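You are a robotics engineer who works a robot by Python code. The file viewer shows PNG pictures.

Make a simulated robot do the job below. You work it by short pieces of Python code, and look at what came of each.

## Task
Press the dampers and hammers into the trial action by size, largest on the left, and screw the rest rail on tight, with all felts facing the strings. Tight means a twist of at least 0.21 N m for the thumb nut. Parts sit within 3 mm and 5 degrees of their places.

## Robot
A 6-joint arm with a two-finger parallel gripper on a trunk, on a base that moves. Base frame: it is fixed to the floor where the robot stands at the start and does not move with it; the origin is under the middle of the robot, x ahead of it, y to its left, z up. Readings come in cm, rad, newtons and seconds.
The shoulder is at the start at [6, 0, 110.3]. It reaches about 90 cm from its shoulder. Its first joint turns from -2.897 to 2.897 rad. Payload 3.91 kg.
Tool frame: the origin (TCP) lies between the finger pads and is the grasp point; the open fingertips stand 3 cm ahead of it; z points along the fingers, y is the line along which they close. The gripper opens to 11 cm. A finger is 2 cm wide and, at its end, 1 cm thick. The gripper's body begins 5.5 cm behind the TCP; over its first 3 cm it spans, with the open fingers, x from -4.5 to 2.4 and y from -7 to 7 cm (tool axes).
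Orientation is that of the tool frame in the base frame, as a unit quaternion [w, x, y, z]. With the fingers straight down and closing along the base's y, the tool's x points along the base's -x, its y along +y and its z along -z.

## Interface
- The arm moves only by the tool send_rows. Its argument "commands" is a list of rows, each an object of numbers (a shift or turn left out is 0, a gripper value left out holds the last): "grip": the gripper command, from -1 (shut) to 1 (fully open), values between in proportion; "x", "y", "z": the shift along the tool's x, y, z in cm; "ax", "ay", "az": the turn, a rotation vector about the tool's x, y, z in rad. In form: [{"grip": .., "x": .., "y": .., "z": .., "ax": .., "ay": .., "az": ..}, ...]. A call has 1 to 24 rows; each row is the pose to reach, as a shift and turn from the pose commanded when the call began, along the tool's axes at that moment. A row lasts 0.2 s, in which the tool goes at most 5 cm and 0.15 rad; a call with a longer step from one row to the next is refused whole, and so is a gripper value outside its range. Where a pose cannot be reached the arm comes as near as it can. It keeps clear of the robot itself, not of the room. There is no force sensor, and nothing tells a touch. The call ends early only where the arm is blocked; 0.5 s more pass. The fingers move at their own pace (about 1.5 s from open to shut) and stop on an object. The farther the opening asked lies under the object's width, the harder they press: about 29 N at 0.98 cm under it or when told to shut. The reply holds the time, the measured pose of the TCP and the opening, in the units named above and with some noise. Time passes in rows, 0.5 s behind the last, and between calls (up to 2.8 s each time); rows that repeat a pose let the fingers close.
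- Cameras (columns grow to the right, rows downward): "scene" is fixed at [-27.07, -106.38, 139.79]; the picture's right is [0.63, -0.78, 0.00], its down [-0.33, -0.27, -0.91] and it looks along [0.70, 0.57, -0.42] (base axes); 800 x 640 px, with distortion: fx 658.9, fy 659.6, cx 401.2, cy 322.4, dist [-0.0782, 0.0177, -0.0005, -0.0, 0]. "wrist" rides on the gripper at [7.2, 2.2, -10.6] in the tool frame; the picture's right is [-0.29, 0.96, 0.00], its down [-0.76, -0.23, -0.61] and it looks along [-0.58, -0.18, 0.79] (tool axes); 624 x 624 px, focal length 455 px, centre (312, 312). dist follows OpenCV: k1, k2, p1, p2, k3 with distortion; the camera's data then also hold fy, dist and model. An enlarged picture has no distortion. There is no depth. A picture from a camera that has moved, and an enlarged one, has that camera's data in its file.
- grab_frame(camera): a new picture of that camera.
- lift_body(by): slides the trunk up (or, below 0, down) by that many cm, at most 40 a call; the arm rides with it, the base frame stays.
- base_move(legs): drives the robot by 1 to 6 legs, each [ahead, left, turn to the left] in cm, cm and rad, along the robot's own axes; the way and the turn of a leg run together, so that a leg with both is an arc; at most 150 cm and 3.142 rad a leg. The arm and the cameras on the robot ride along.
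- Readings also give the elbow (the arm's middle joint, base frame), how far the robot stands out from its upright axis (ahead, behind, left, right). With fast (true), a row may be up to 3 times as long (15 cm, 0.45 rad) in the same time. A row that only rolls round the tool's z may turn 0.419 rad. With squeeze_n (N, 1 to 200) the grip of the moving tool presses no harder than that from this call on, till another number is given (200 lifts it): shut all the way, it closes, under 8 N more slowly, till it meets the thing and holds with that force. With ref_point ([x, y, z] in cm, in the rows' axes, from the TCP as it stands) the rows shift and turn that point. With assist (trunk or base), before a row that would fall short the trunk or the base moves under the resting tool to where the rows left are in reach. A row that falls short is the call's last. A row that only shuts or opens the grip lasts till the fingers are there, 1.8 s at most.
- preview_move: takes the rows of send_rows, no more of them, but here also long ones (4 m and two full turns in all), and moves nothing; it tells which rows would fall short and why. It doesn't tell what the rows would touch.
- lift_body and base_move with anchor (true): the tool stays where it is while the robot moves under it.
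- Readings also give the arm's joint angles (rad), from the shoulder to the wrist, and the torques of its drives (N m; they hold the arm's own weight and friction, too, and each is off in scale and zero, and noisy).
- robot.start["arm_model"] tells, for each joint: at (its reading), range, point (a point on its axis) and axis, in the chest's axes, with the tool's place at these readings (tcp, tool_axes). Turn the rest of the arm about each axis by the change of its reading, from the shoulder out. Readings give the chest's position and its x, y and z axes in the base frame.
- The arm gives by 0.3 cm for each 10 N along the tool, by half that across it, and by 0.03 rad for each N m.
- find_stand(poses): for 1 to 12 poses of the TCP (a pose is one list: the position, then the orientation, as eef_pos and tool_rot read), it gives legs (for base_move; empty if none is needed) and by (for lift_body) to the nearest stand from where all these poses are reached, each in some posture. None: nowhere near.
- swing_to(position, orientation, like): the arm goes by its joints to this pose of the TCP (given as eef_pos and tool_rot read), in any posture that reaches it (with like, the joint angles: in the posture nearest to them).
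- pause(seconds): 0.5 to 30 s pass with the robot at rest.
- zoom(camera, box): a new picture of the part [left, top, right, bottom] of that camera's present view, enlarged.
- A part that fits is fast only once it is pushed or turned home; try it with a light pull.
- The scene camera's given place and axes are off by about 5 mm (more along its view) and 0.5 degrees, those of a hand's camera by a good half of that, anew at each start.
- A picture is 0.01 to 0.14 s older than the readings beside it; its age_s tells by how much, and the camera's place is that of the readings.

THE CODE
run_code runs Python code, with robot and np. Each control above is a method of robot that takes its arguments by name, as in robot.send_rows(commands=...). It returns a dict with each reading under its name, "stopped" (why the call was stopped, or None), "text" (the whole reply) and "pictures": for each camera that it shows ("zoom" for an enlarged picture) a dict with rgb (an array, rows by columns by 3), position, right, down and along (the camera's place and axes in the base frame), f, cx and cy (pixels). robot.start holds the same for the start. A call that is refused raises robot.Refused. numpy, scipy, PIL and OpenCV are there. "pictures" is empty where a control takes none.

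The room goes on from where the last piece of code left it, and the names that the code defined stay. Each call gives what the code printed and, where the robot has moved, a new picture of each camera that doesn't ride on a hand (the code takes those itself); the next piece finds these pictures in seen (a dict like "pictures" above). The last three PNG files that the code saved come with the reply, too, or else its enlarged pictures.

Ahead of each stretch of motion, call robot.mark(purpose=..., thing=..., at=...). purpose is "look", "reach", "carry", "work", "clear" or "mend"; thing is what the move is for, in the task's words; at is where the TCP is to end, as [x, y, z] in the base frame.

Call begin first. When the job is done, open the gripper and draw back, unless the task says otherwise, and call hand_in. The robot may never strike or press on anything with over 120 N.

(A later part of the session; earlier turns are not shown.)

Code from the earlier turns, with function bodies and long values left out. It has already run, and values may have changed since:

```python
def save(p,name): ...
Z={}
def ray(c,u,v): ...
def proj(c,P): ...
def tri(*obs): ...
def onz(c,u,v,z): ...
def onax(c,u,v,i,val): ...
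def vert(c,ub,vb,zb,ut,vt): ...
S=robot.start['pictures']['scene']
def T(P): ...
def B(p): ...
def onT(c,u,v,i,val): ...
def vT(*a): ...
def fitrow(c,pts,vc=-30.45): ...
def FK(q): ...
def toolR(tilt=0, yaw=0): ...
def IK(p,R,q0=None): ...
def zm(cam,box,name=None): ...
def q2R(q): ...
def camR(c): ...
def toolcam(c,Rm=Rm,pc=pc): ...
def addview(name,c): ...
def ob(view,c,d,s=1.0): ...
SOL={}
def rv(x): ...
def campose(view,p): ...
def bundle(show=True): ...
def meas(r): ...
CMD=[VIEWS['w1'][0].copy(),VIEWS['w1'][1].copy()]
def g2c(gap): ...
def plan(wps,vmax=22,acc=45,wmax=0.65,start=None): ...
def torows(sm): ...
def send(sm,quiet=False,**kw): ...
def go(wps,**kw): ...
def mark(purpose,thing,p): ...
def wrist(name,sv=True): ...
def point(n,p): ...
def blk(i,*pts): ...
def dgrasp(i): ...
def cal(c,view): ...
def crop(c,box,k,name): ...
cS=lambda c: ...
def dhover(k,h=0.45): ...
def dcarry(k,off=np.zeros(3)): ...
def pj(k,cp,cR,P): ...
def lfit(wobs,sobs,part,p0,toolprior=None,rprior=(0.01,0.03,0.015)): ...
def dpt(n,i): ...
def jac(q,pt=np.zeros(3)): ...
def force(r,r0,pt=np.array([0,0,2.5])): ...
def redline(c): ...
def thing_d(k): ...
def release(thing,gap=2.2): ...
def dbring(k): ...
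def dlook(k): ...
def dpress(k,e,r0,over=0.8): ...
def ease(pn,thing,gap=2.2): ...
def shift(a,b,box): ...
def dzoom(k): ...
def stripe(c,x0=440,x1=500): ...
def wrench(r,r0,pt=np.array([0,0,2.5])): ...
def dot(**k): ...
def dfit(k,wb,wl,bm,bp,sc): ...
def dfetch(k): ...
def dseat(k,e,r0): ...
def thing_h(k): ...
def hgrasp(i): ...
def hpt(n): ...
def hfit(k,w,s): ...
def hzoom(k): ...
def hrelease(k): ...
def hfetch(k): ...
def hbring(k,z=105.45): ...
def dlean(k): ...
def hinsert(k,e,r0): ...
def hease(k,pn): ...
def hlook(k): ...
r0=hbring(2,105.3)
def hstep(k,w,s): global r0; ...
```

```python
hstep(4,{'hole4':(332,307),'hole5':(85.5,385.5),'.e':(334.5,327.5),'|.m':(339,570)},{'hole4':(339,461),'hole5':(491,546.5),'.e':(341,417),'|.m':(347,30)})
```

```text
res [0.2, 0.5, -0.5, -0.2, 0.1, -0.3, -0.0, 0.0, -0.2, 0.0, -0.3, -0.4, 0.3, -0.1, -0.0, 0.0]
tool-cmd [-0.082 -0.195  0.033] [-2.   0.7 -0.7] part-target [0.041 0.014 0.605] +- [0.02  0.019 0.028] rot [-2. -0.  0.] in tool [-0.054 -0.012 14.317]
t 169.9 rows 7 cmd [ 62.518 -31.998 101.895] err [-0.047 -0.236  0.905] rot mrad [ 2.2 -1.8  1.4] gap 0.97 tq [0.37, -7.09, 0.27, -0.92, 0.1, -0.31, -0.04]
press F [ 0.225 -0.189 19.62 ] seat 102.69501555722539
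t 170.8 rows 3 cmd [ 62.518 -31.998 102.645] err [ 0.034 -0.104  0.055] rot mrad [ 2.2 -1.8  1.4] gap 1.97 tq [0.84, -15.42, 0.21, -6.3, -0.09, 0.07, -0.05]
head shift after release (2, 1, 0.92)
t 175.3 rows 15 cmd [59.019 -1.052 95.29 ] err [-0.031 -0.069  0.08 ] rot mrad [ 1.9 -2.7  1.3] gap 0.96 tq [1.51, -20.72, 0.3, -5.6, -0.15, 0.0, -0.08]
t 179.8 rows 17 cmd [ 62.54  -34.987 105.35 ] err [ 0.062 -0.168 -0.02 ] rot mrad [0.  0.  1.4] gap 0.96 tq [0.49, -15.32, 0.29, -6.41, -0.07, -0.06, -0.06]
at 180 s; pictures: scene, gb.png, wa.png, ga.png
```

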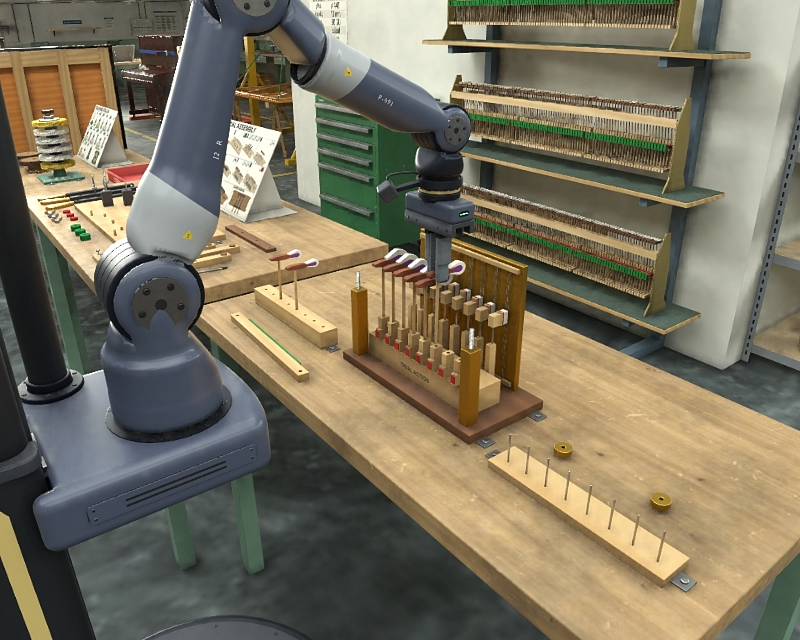

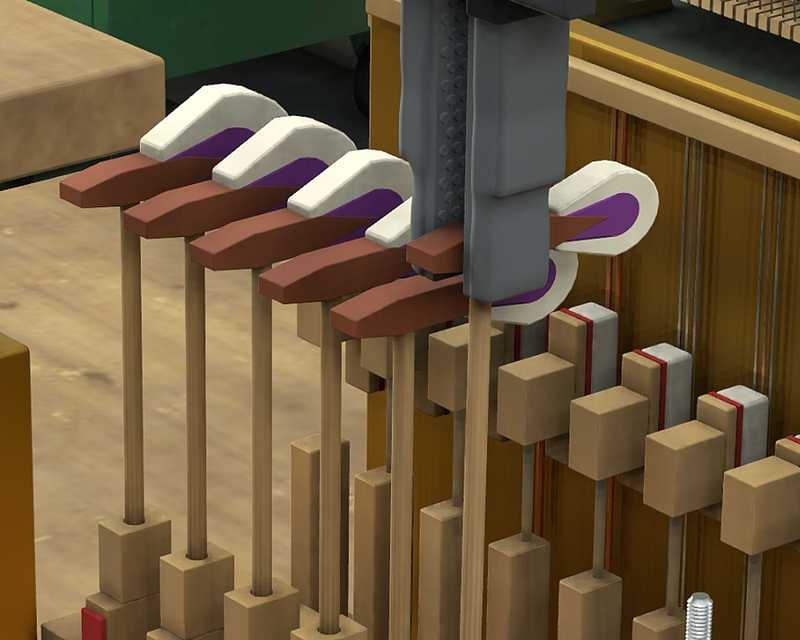

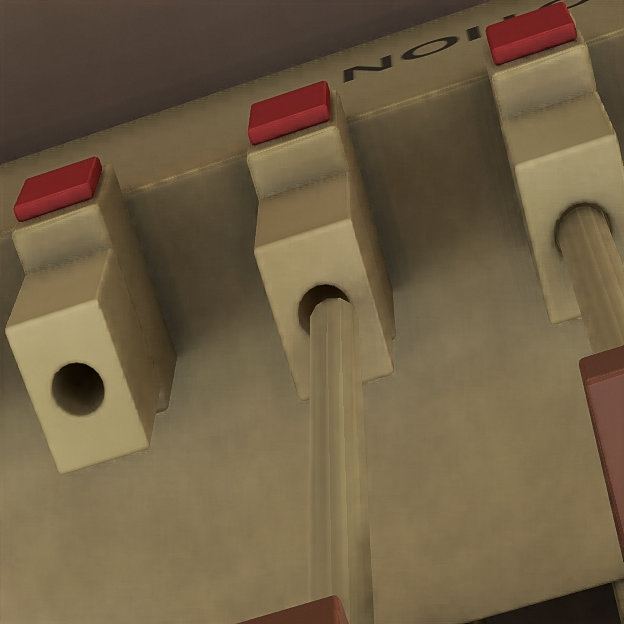

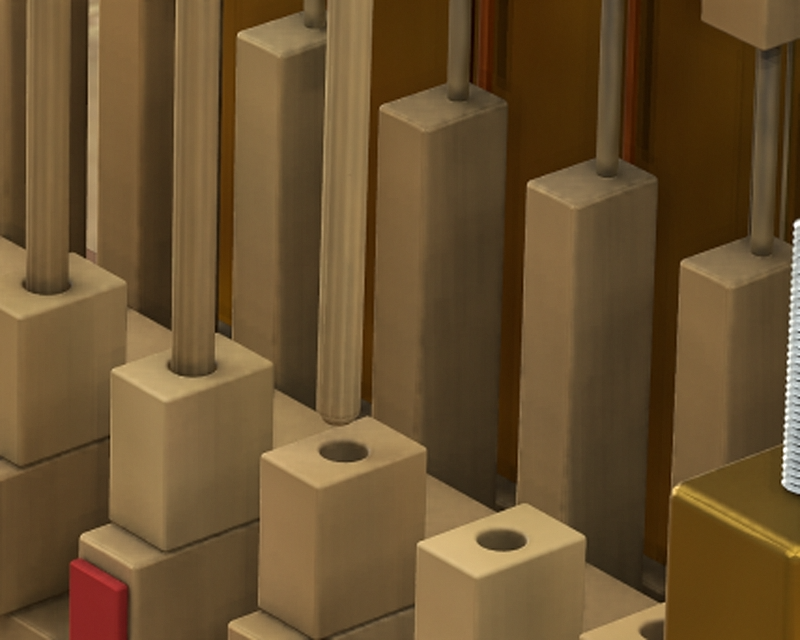

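```python
HH=np.array([0.06,0.07,0])
hstep(5,{'hole5':(325,310),'hole6':(78,388.5),'.e':(334.5,322),'|.m':(340,580)},{'hole5':(343.5,451),'hole6':(501,540),'.e':(338.5,410),'|.m':(349.5,30)})
```

```text
res [-0.0, 0.3, -0.2, -0.3, 0.1, -0.1, -0.0, 0.0, -0.2, 0.2, 0.0, -0.5, 0.1, -0.0, 0.1, 0.0]
tool-cmd [-0.077 -0.126 -0.003] [-1.   0.7 -0.7] part-target [0.002 0.111 0.53 ] +- [0.02  0.019 0.028] rot [-1.  5.  0.] in tool [-0.01   0.001 14.357]
t 181.4 rows 7 cmd [ 62.537 -35.07  101.97 ] err [-0.04  -0.162  0.81 ] rot mrad [ 0.5 -4.  -0.6] gap 0.96 tq [1.27, -7.15, 0.28, -2.42, -0.02, -0.62, -0.13]
press F [-2.114  1.331 19.536] seat 102.77020104282632
t 182.3 rows 3 cmd [ 62.537 -35.07  102.72 ] err [ 0.133 -0.069  0.04 ] rot mrad [ 0.5 -4.  -0.6] gap 1.97 tq [0.66, -15.48, 0.31, -6.37, -0.1, 0.07, -0.05]
head shift after release (-2, 0, 0.85)
t 187.1 rows 19 cmd [59.106 13.359 95.29 ] err [ 0.066 -0.104 -0.05 ] rot mrad [-6.5  0.4 -0.8] gap 0.97 tq [0.91, -24.03, 0.19, -6.8, -0.01, -0.03, -0.12]
t 192.4 rows 21 cmd [ 62.52  -38.027 105.35 ] err [-0.088  0.001  0.02 ] rot mrad [-2.  -0.2  1.4] gap 0.97 tq [0.69, -15.56, 0.17, -6.33, -0.08, -0.12, -0.07]
at 192 s; pictures: scene, gb.png, wa.png, ga.png
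```

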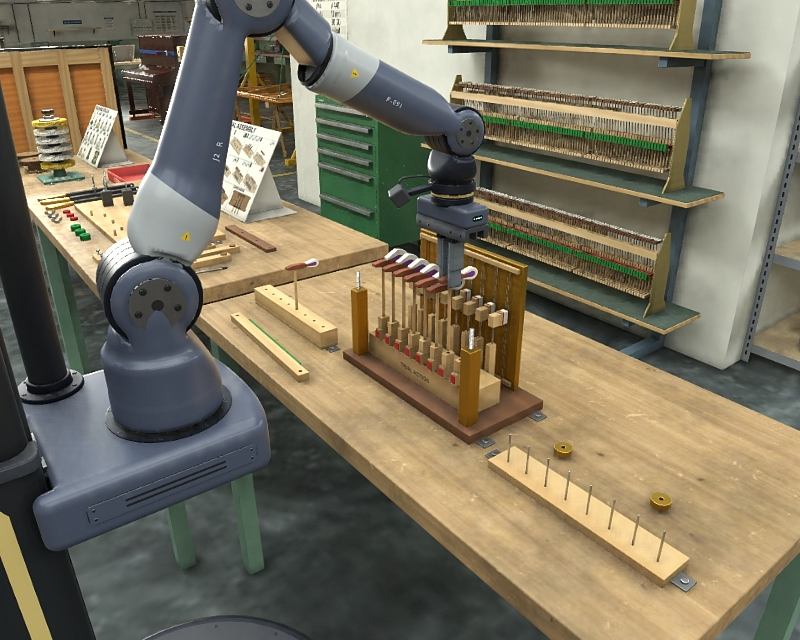

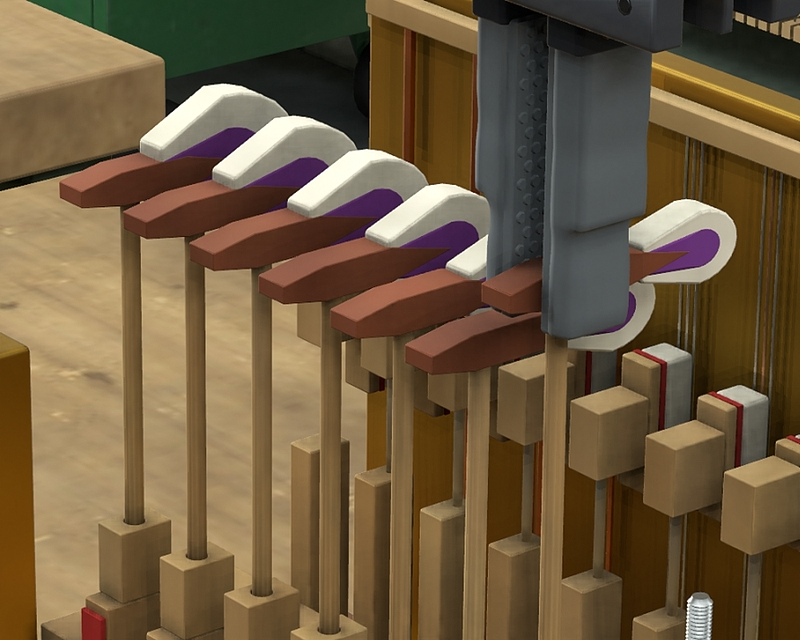

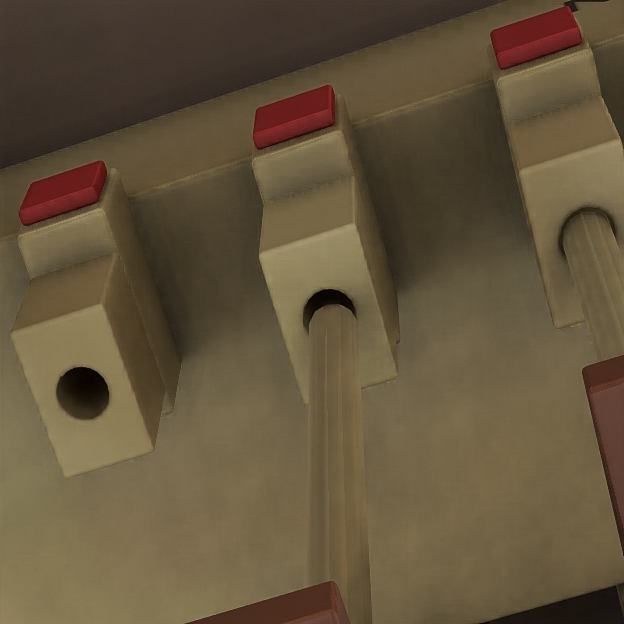

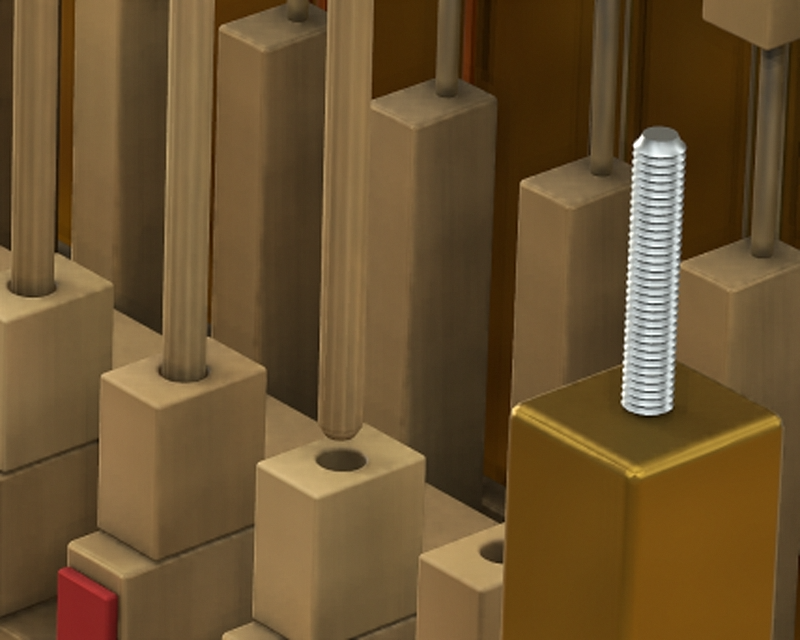

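```python
hstep(6,{'hole6':(329.5,314.5),'hole7':(82.5,393),'.e':(333.5,329),'|.m':(338.5,560)},{'hole6':(341,460),'hole5':(184,371),'.e':(340.5,425),'|.m':(350,30)})
```

```text
res [-0.1, 0.7, -0.2, -0.2, 0.2, -0.6, 0.0, 0.0, -0.1, -0.3, -0.9, 0.4, 0.6, -0.2, -0.1, 0.0]
tool-cmd [-0.132 -0.114 -0.015] [-1.3  1.3 -0.5] part-target [0.023 0.043 0.454] +- [0.02  0.019 0.028] rot [-5. -8. -0.] in tool [-0.093 -0.034 14.421]
t 193.9 rows 6 cmd [ 62.498 -38.059 102.046] err [ 0.105 -0.121  0.754] rot mrad [-2.  -0.2  3.3] gap 0.97 tq [0.11, -7.54, 0.24, -2.72, 0.05, -0.94, -0.03]
press F [-3.    -0.588 19.383] seat 102.84616574185999
t 195.0 rows 3 cmd [ 62.498 -38.059 102.796] err [ 0.132 -0.063  0.004] rot mrad [-4.  -0.5  3.3] gap 1.96 tq [1.14, -15.74, 0.06, -6.51, -0.02, -0.09, -0.06]
head shift after release (0, 0, 0.91)
t 199.3 rows 18 cmd [59.062  6.154 95.29 ] err [-0.005  0.006  0.   ] rot mrad [-4.3 -1.4  1.4] gap 0.97 tq [0.82, -21.84, 0.19, -6.28, 0.04, -0.01, -0.11]
t 203.7 rows 20 cmd [ 62.501 -41.026 105.35 ] err [-0.086 -0.162  0.06 ] rot mrad [ 2.2 -1.8  1.4] gap 0.97 tq [0.59, -16.37, 0.36, -6.3, -0.03, -0.07, -0.04]
at 204 s; pictures: scene, gb.png, wa.png, ga.png
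```

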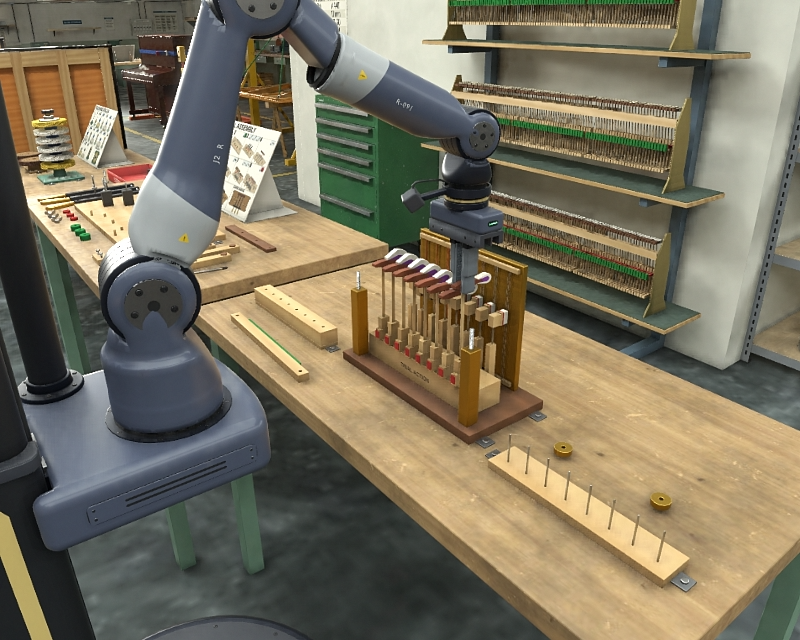

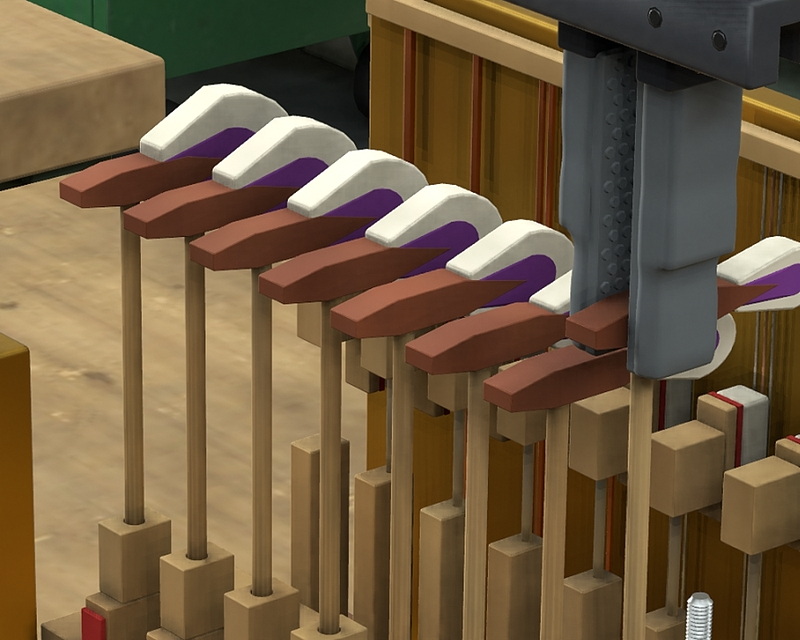

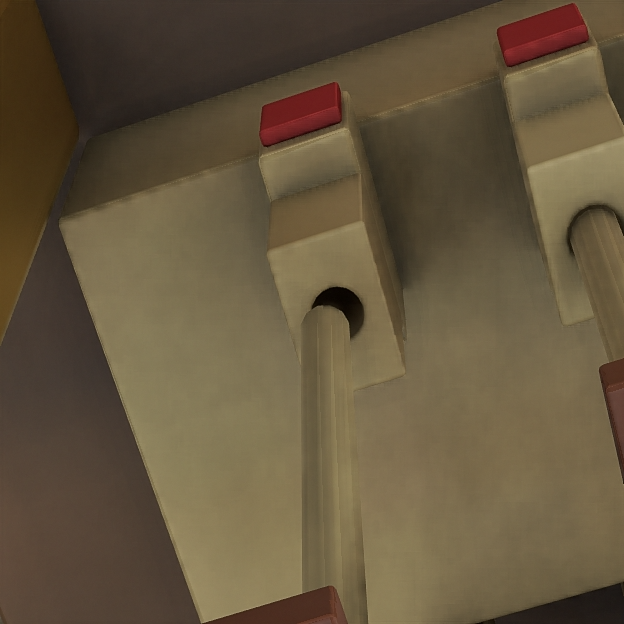

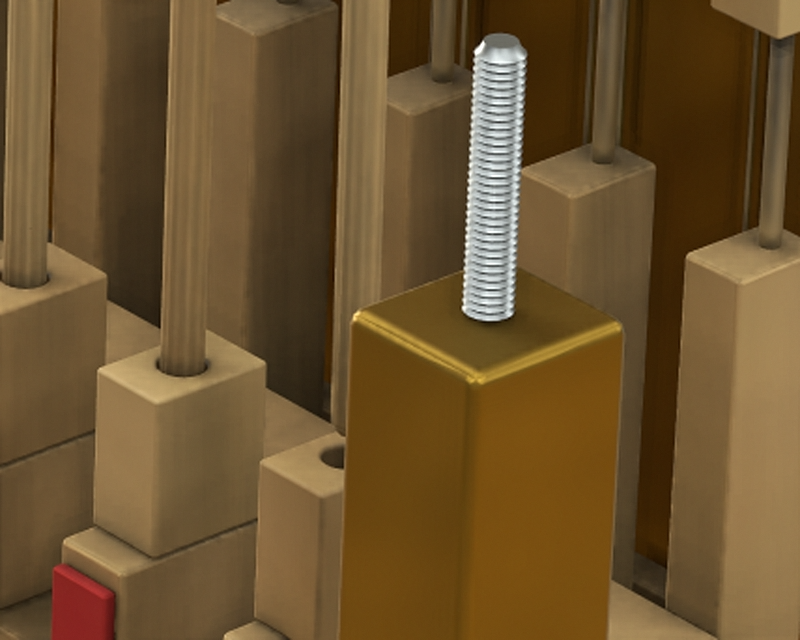

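```python
hstep(7,{'hole7':(338,312.5),'hole6':(594.5,230),'.e':(325.5,330),'|.m':(333.5,570)},{'hole6':(182,365),'hole5':(24,277),'.e':(354.5,420),'|.m':(366,30)})
zm('scene',[220,300,320,390],'rail')
```

```text
res [-0.9, -0.6, 0.6, 0.6, 0.1, 0.0, -0.0, 0.0, -0.5, 0.1, 0.1, -0.0, -0.1, 0.0, -0.1, 0.0]
tool-cmd [-0.133 -0.203  0.024] [-1.5  1.4 -1.4] part-target [-0.008 -0.135  0.558] +- [0.021 0.019 0.028] rot [-11.  -5.  -0.] in tool [-0.065 -0.12  14.357]
t 205.5 rows 7 cmd [ 62.509 -40.925 101.942] err [-0.049 -0.407  0.898] rot mrad [-3.3 -6.4  1.4] gap 0.97 tq [-1.03, -7.09, 0.12, -0.45, 0.51, -0.4, -0.01]
press F [-1.098 -2.899 21.219] seat 102.7422287546458
t 206.4 rows 3 cmd [ 62.509 -40.925 102.692] err [ 0.038 -0.087  0.008] rot mrad [3.7 2.4 3.3] gap 1.97 tq [0.69, -16.06, 0.3, -6.34, -0.02, 0.07, -0.09]
head shift after release (4, 1, 0.9)
at 206 s; pictures: scene, c1.png, c2.png, rail.png
```

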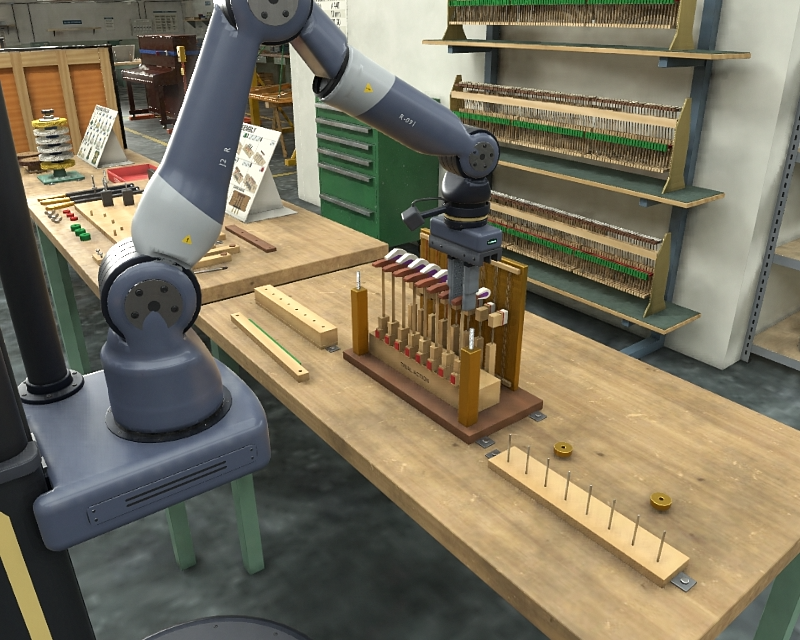

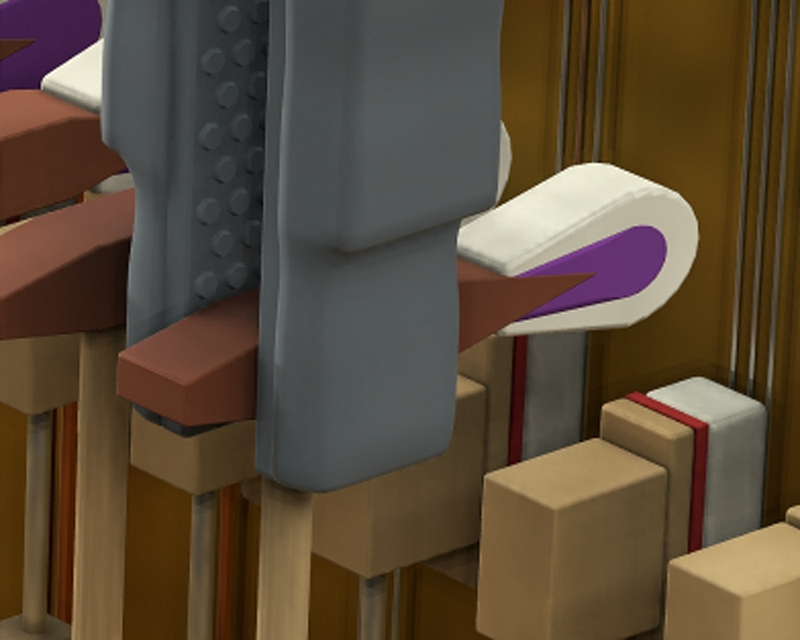

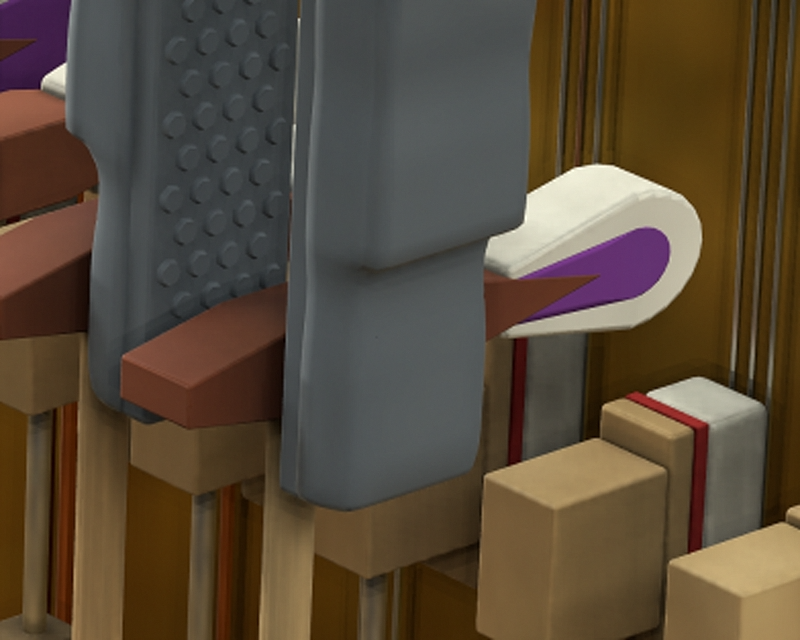

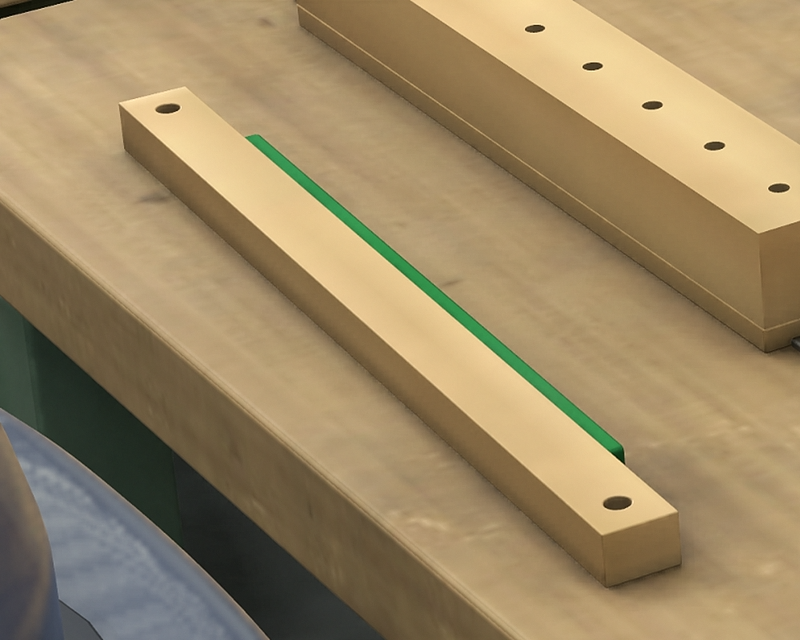

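```python
RZ=cS(Z['rail']);print(SOL['railL'])
zr=SOL['railL'][2]
pts={n:onax(RZ,*p,2,zr) for n,p in dict(hL=(168,108),hR=(617,503),c1=(119,103),c2=(184,87),c3=(602,535),c4=(679,512)).items()}
print(pts,np.linalg.norm(pts['hL']-pts['hR']))
print('bottom',onax(RZ,605,587,1,pts['c3'][1]),onax(RZ,680,565,1,pts['c4'][1]))
for dz in (0.05,0.15,0.3): print('felt',dz,onax(RZ,623,448,2,zr-dz),onax(RZ,259,135,2,zr-dz))
G=cS(Z['gb'])
for k,a,b in ((0,(81,208),(120,206)),(3,(283,304),(322,302)),(6,(511,412),(550,408))):
    o=point(f'hole{k}',SOL);print(k,onax(G,*a,1,o[1]-0.5),onax(G,*b,1,o[1]-0.5))
o=point('stR',SOL);print(o,point('stL',SOL),onax(cS(Z['ga']),488,311,1,o[1]),onax(cS(Z['ga']),500,41,1,o[1]))
zm('scene',[285,355,325,390],'railR')
```

```text
[49.218 15.747 81.549]
{'hL': array([49.273, 15.669, 81.549]), 'hR': array([ 47.77 , -14.554,  81.549]), 'c1': array([48.241, 16.934, 81.549]), 'c2': array([50.346, 16.846, 81.549]), 'c3': array([ 46.632, -15.792,  81.549]), 'c4': array([ 48.795, -15.941,  81.549])} 30.259568215342465
bottom [ 46.607 -15.792  80.036] [ 48.721 -15.941  80.013]
felt 0.05 [ 49.426 -11.949  81.499] [50.643 12.238 81.499]
felt 0.15 [ 49.513 -11.782  81.399] [50.732 12.446 81.399]
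felt 0.3 [ 49.645 -11.532  81.249] [50.867 12.759 81.249]
0 [ 60.549 -20.738 100.517] [ 61.856 -20.738 100.285]
3 [ 60.504 -29.738 100.509] [ 61.785 -29.738 100.26 ]
6 [ 60.464 -38.737 100.508] [ 61.722 -38.737 100.291]
[ 60.164 -45.812  98.32 ] [ 60.358 -15.634  98.32 ] [ 60.222 -45.812  94.961] [ 60.2   -45.812  98.33 ]
at 206 s; pictures: railR.png
```

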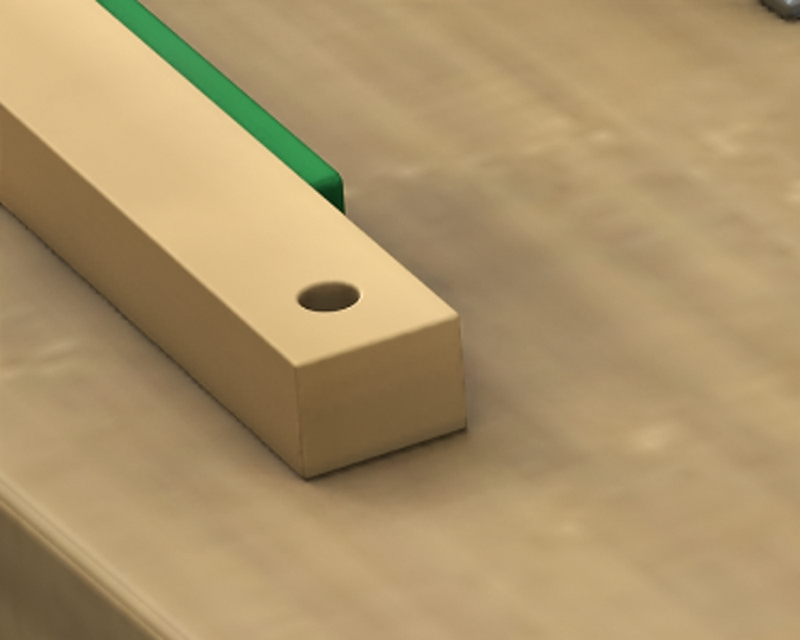

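```python
hL,hR=pts['hL'],pts['hR'];dr=(hL-hR)/np.linalg.norm(hL-hR);ry=-np.arctan2(dr[0],dr[1]);print(ry)
RR0=toolR(0,np.pi/2+ry)
g=hR+1.62*dr;g[2]=80.03+0.27+3.0;g=g-np.array([0.0,-0.14,0.07]);print(g)
c=CMD[0].copy()
mark('reach','rest rail',g)
sm=plan([dict(p=c+[0,0,4.6],r=1.8,v=15),dict(p=[54,-33,106],R=toolR(0,0.55),r=4,gap=3.8),dict(p=g+[0,0,6],R=RR0,r=2.5,gap=3.8),dict(p=g,v=8,gap=3.8)],wmax=0.7)
print(len(sm),robot.preview_move(commands=torows(sm))['text'])
r=send(sm)
w9=wrist('w9')
zm('scene',[270,335,340,395],'c1')
zm('scene',[365,235,495,345],'gb')
```

```text
-0.04967533079715933
[ 47.851 -12.796  83.23 ]
18 every row is in reach
t 210.4 rows 18 cmd [ 47.851 -12.796  83.23 ] err [-0.108  0.065  0.03 ] rot mrad [-1.3 -1.5  0.4] gap 3.76 tq [0.78, -16.7, 0.24, -1.94, 0.0, -0.04, -0.06]
w9 cam-derived err [-0.044 -0.111  0.013] [-2.7 -0.8  2.9]
at 210 s; pictures: scene, w9.png, c1.png, gb.png
```

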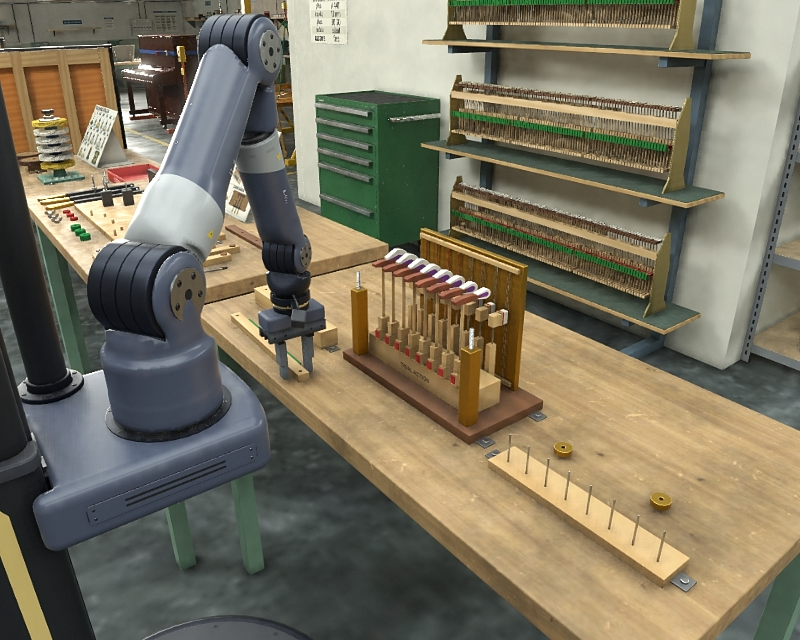

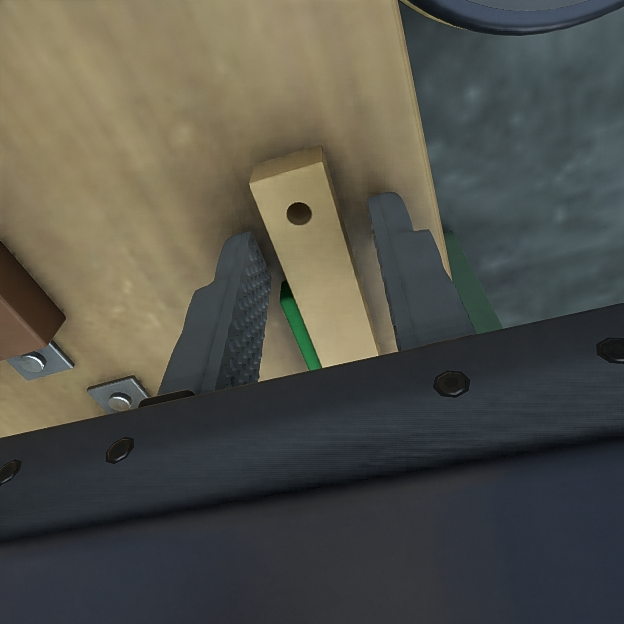

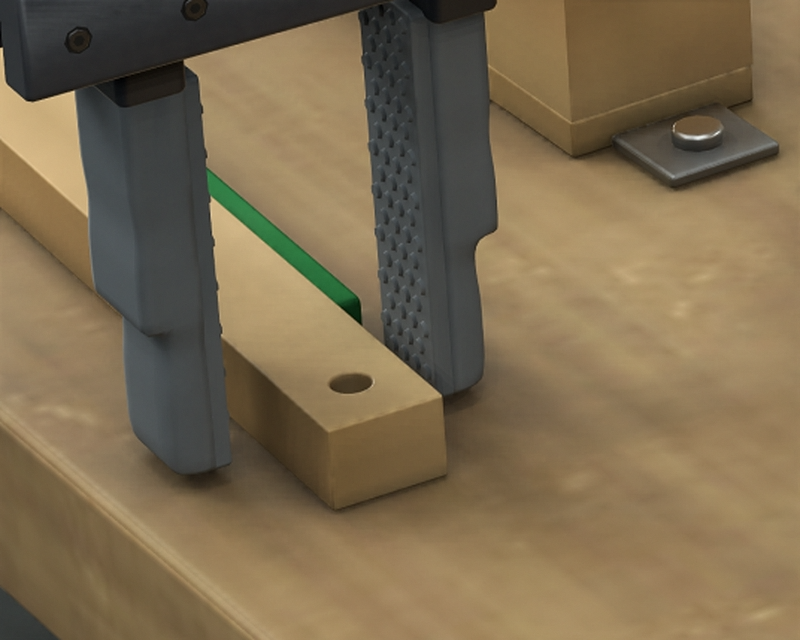

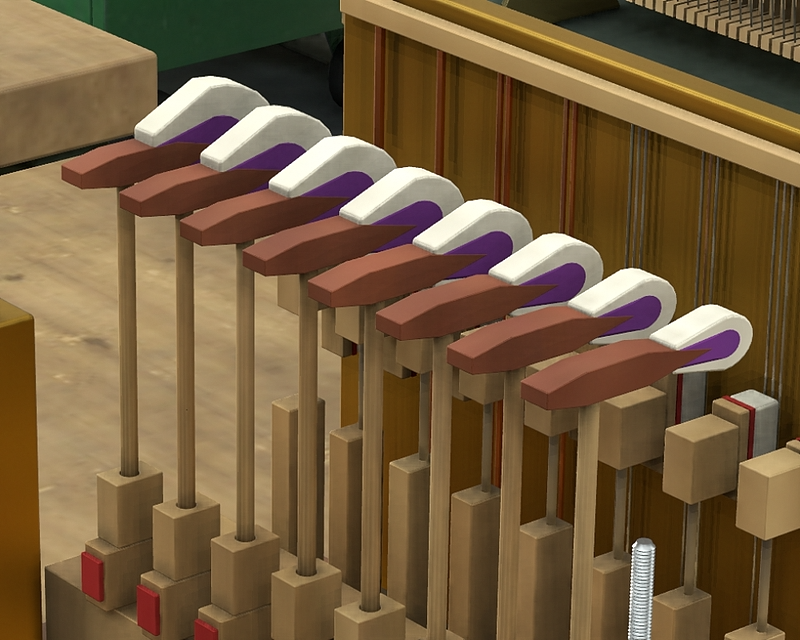

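```python
def hcheck():
    c=zm('scene',[365,235,495,345],'gb');G=cS(c);im=c['rgb'].astype(float)
    m=(im[...,0]>1.75*im[...,1])&(im[...,1]>1.05*im[...,2])&(im[...,2]>0.5*im[...,1])&(im[...,0]>50)
    for k in range(8):
        o=point(f'hole{k}',SOL);x,y=proj(G,o+[-1.85,0.5,10.3]);y=int(round(y));row=m[y-2:y+3,int(x)-14:int(x)+14].mean(0);x0=int(x)+14-row.sum()-0.5
        print(k,(onax(G,x0,y,1,o[1]+0.5)-o).round(3),end='; ')
    print()
hcheck()
c=zm('wrist',[230,130,430,330],'wa');ct=cal(c,'T')
zt_=CMD[0][2]+0.03-81.55
print('hole in tool',onax(cal(w9,'T'),299,213,2,zt_),'felt end',onax(cal(w9,'T'),281,297,2,zt_+0.2))
```

```text
0 [-1.823  0.5   10.304]; 1 [-1.87   0.5   10.296]; 2 [-1.752  0.5   10.284]; 3 [-1.88   0.5   10.301]; 4 [-1.575  0.5   10.223]; 5 [-1.77   0.5   10.272]; 6 [-1.781  0.5   10.288]; 7 [-1.752  0.5   10.277]; 
hole in tool [ 1.705 -0.037  1.71 ] felt end [-1.149 -1.612  1.91 ]
at 210 s; pictures: gb.png, wa.png
```

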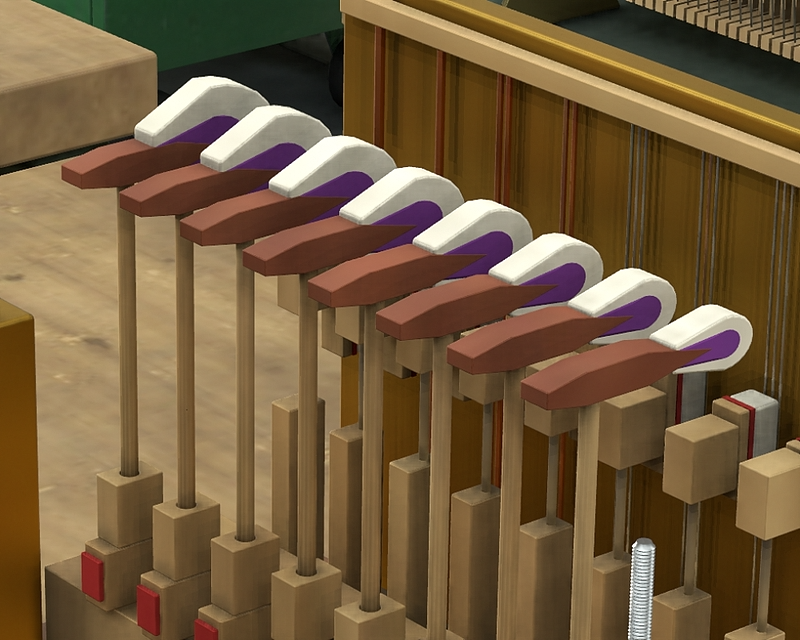

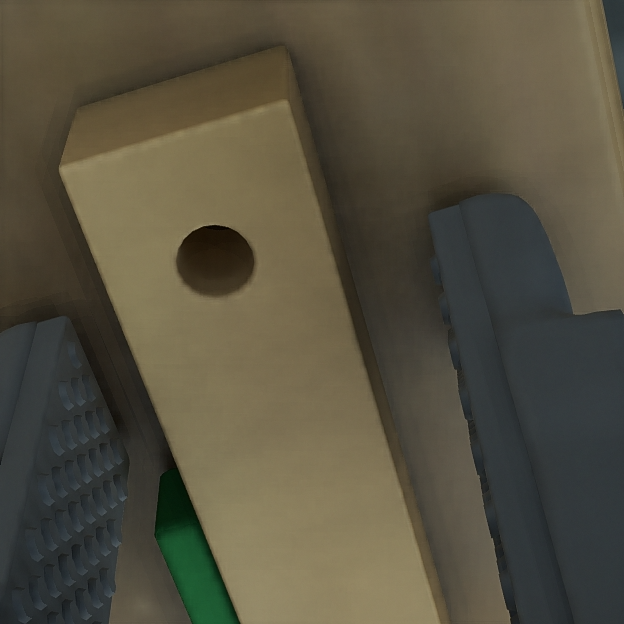

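```python
G=cS(Z['gb'])
for k,p_ in enumerate([(81,189),(139,217),(201,246),(265,276),(331,307),(401,340),(473,374),(548,410)]):
    o=point(f'hole{k}',SOL);print(k,(onax(G,*p_,1,o[1]-0.5)-o).round(3))
print(onax(ct,156,535,2,zt_+0.2),onax(ct,216,260,2,zt_),onax(ct,60,170,2,zt_),onax(ct,288,100,2,zt_),onax(ct,241,622,2,zt_),onax(ct,442,622,2,zt_))
```

```text
0 [-2.004 -0.5   10.058]
1 [-2.031 -0.5   10.061]
2 [-1.996 -0.5   10.054]
3 [-1.978 -0.5   10.055]
4 [-1.981 -0.5   10.068]
5 [-1.941 -0.5   10.049]
6 [-1.934 -0.5   10.051]
7 [-1.931 -0.5   10.039]
[-1.318 -1.707  1.91 ] [ 1.693 -0.034  1.71 ] [ 2.944 -1.111  1.71 ] [2.954 1.039 1.71 ] [-2.622 -1.135  1.71 ] [-3.289  1.046  1.71 ]
at 210 s; pictures: none, as the robot has not moved
```

```python
r=send([[CMD[0].copy(),CMD[1],0.0]]);assert 1.9<r['finger_gap']<2.3
RR1=toolR(0,np.pi/2+SOL['yaw'])
sR,sL=point('stR',SOL),point('stL',SOL)
tg=np.array([sR[0]+0.06,sR[1]+1.69+0.15,101.76])
mark('carry','rest rail',tg-[0,0,3.6])
c=CMD[0].copy()
sm=plan([dict(p=c+[0,0,4],r=2,v=10),dict(p=[53.5,-41,100.8],R=RR1,r=3.5,v=18),dict(p=tg-[3.0,0,0],v=10)],acc=25)
r0=send(sm)
w10=wrist('w10')
zm('scene',[325,245,385,300],'gL')
zm('scene',[425,295,495,355],'gR')
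```

```text
t 211.1 rows 1 cmd [ 47.851 -12.796  83.23 ] err [-0.12   0.072  0.07 ] rot mrad [-2.8 -0.3  0.4] gap 2.13 tq [0.8, -16.42, 0.21, -1.96, -0.06, -0.06, -0.04]
t 214.8 rows 16 cmd [ 57.224 -43.972 101.76 ] err [-0.049 -0.223  0.13 ] rot mrad [-0.3  2.8 -1.6] gap 2.13 tq [0.36, -15.44, 0.4, -6.38, -0.01, 0.08, -0.08]
w10 cam-derived err [ 0.034 -0.161  0.015] [-3.1  1.3  1. ]
at 215 s; pictures: scene, w10.png, gL.png, gR.png
```

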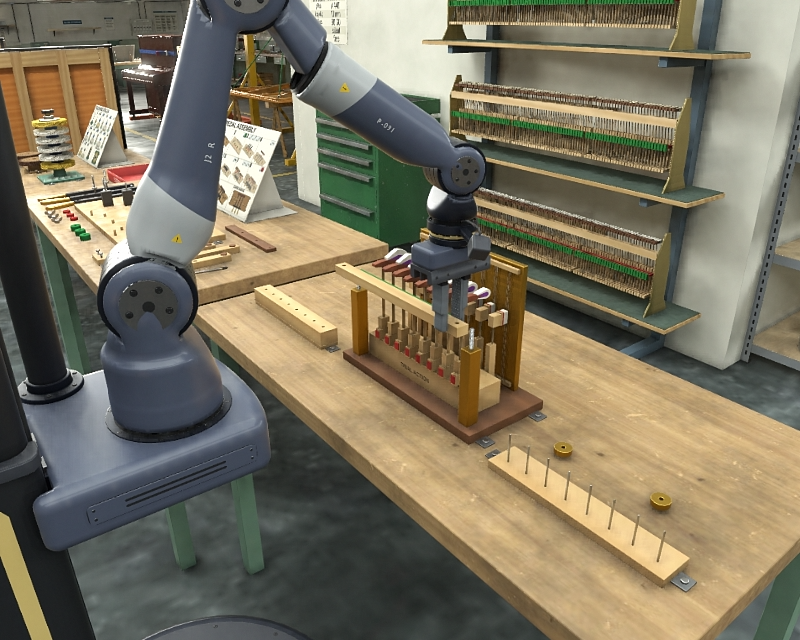

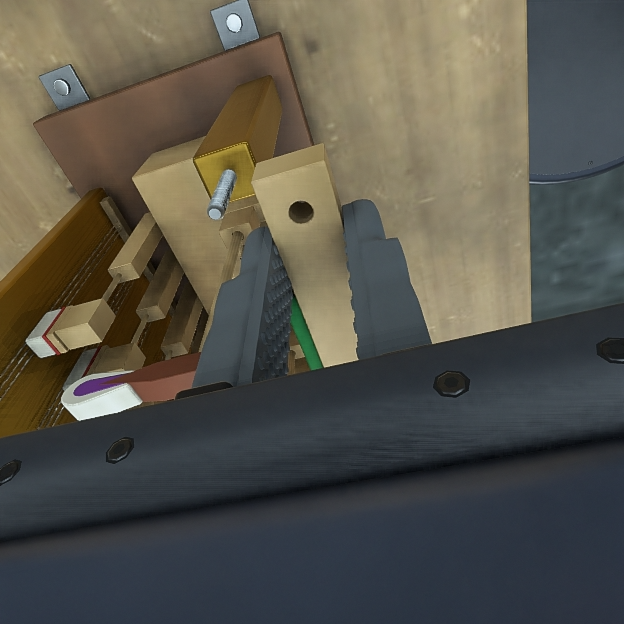

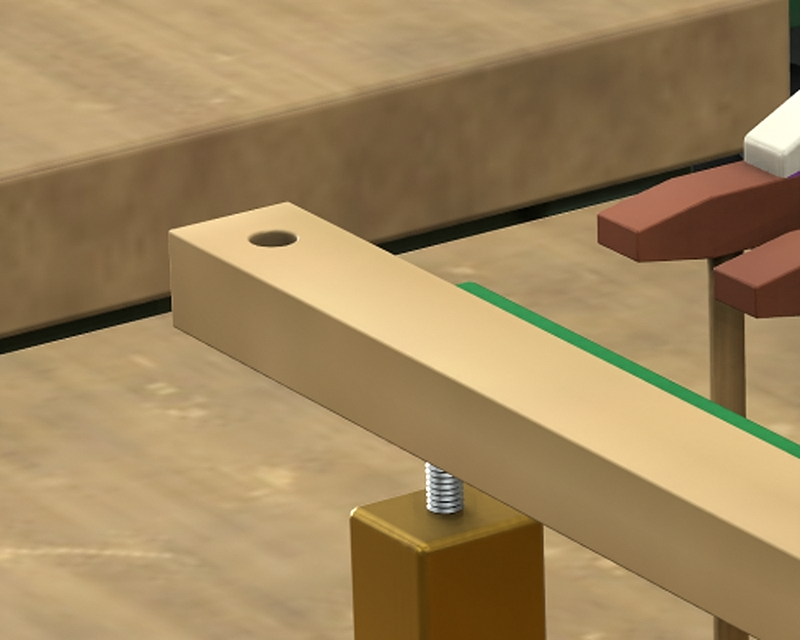

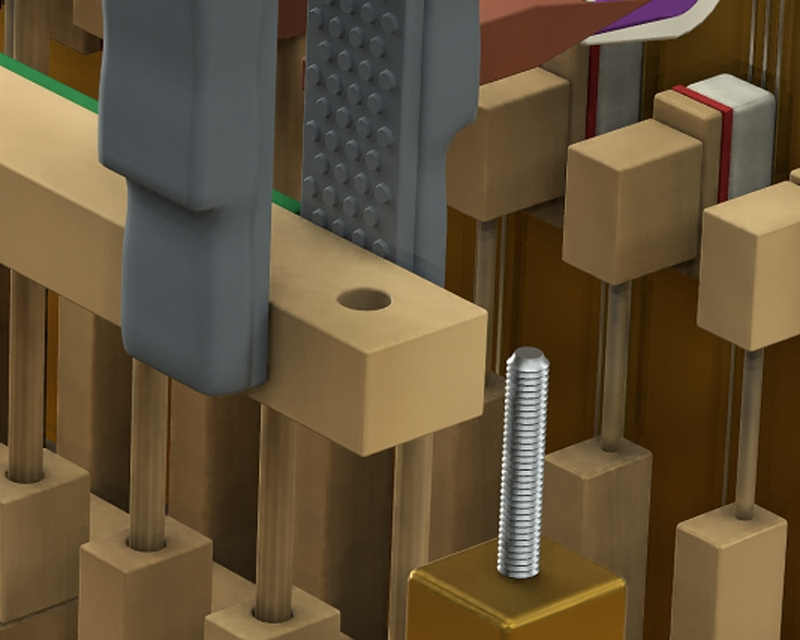

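```python
c=zm('wrist',[180,110,360,290],'wa')
```

```text
at 215 s; pictures: wa.png
```

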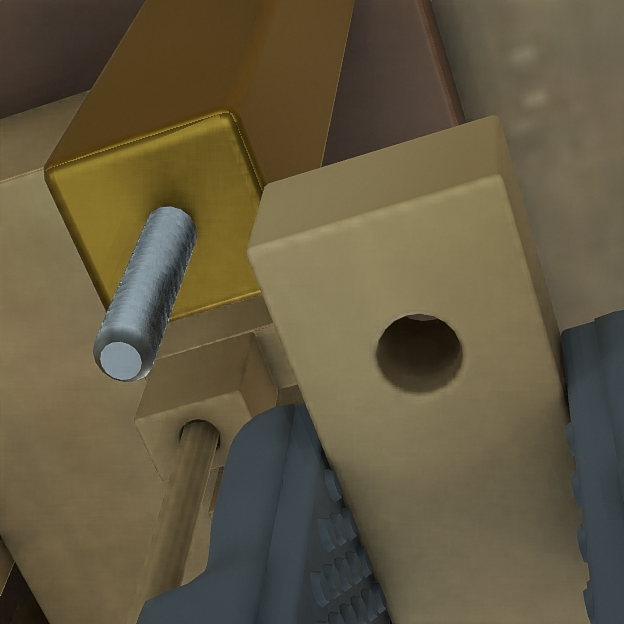

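```python
_point2=point
def point(n,p):
    if n in('sbL','sbR'): return _point2('st'+n[2],p)-[0,0,3.38]
    return _point2(n,p)
LR=2*SOL['ds']
def rpt(n):
    d={'hR':[0,0,0],'hL':[0,LR,0]}
    if n in d: return np.array(d[n],float)
    return np.array([1.09 if n[1]=='f' else -1.09,-1.28 if n[0]=='R' else LR+1.28,0 if n[2]=='t' else -1.5])
def rfit(w,sr,sl):
    p0=point('stR',SOL)
    e=lfit([(Z['wa'],w)],[(Z['gR'],sr),(Z['gL'],sl)],rpt,p0,None,(0.03,0.01,0.03))
    Q=rv(e[3])@rv([0,0,SOL['yaw']]);print('right',e[0],'left',p0+e[0]+Q@rpt('hL')-point('stL',SOL));return e
e=rfit({'stR':(121,360),'sbR':(172,229),'hole7':(200,439),'.hR':(419.5,353),'.Rft':(248,250),'.Rnt':(501,175),'.Rfb':(263,185),'.Rnb':(497,115)},
 {'stR':(528,353),'.hR':(364,298),'.Rnt':(367,353),'.Rft':(487,309),'.Rnb':(365,456),'.Rfb':(483,413)},
 {'sbL':(445,507),'.hL':(272.5,238),'.Lnt':(169,231),'.Lft':(289,202),'.Lnb':(174,325)})
```

```text
res [1.3, 0.1, 0.5, 1.0, -1.2, -1.6, 0.2, 0.2, -2.2, 0.2, 0.7, -1.6, 0.2, 1.6, 0.4, -0.2, -0.2, -0.7, 0.2, 1.6, -0.8, 0.3, 1.2, 2.0, -2.5, -1.7, 0.6, -1.9, 0.5, 1.2, 1.4, 1.5, -0.4, 0.5, 0.0, -0.0, -1.0, -1.7]
tool-cmd [-0.09  -0.101  0.031] [-3.8 -0.8  0.5] part-target [-3.05   0.067  1.639] +- [0.021 0.02  0.025] rot [ 3. -5. -3.] in tool [1.664 0.011 1.838]
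right [-3.05   0.067  1.639] left [-2.949  0.066  1.732]
at 215 s; pictures: none, as the robot has not moved
```

```python
RR1=rv([0,0,0.003])@CMD[1]
p=CMD[0]+[3.04,-0.055,0.08]
r0=go([dict(p=p,R=RR1,v=4)])
def rlook():
    zm('wrist',[225,120,385,280],'wa')
    zm('scene',[335,248,395,303],'gL')
    zm('scene',[437,300,507,360],'gR')
rlook()
```

```text
t 216.1 rows 5 cmd [ 60.264 -44.027 101.84 ] err [ 0.05  -0.129  0.   ] rot mrad [-0.3  2.8 -3. ] gap 2.13 tq [0.64, -16.71, 0.39, -5.94, 0.08, -0.05, -0.04]
at 216 s; pictures: scene, wa.png, gL.png, gR.png
```

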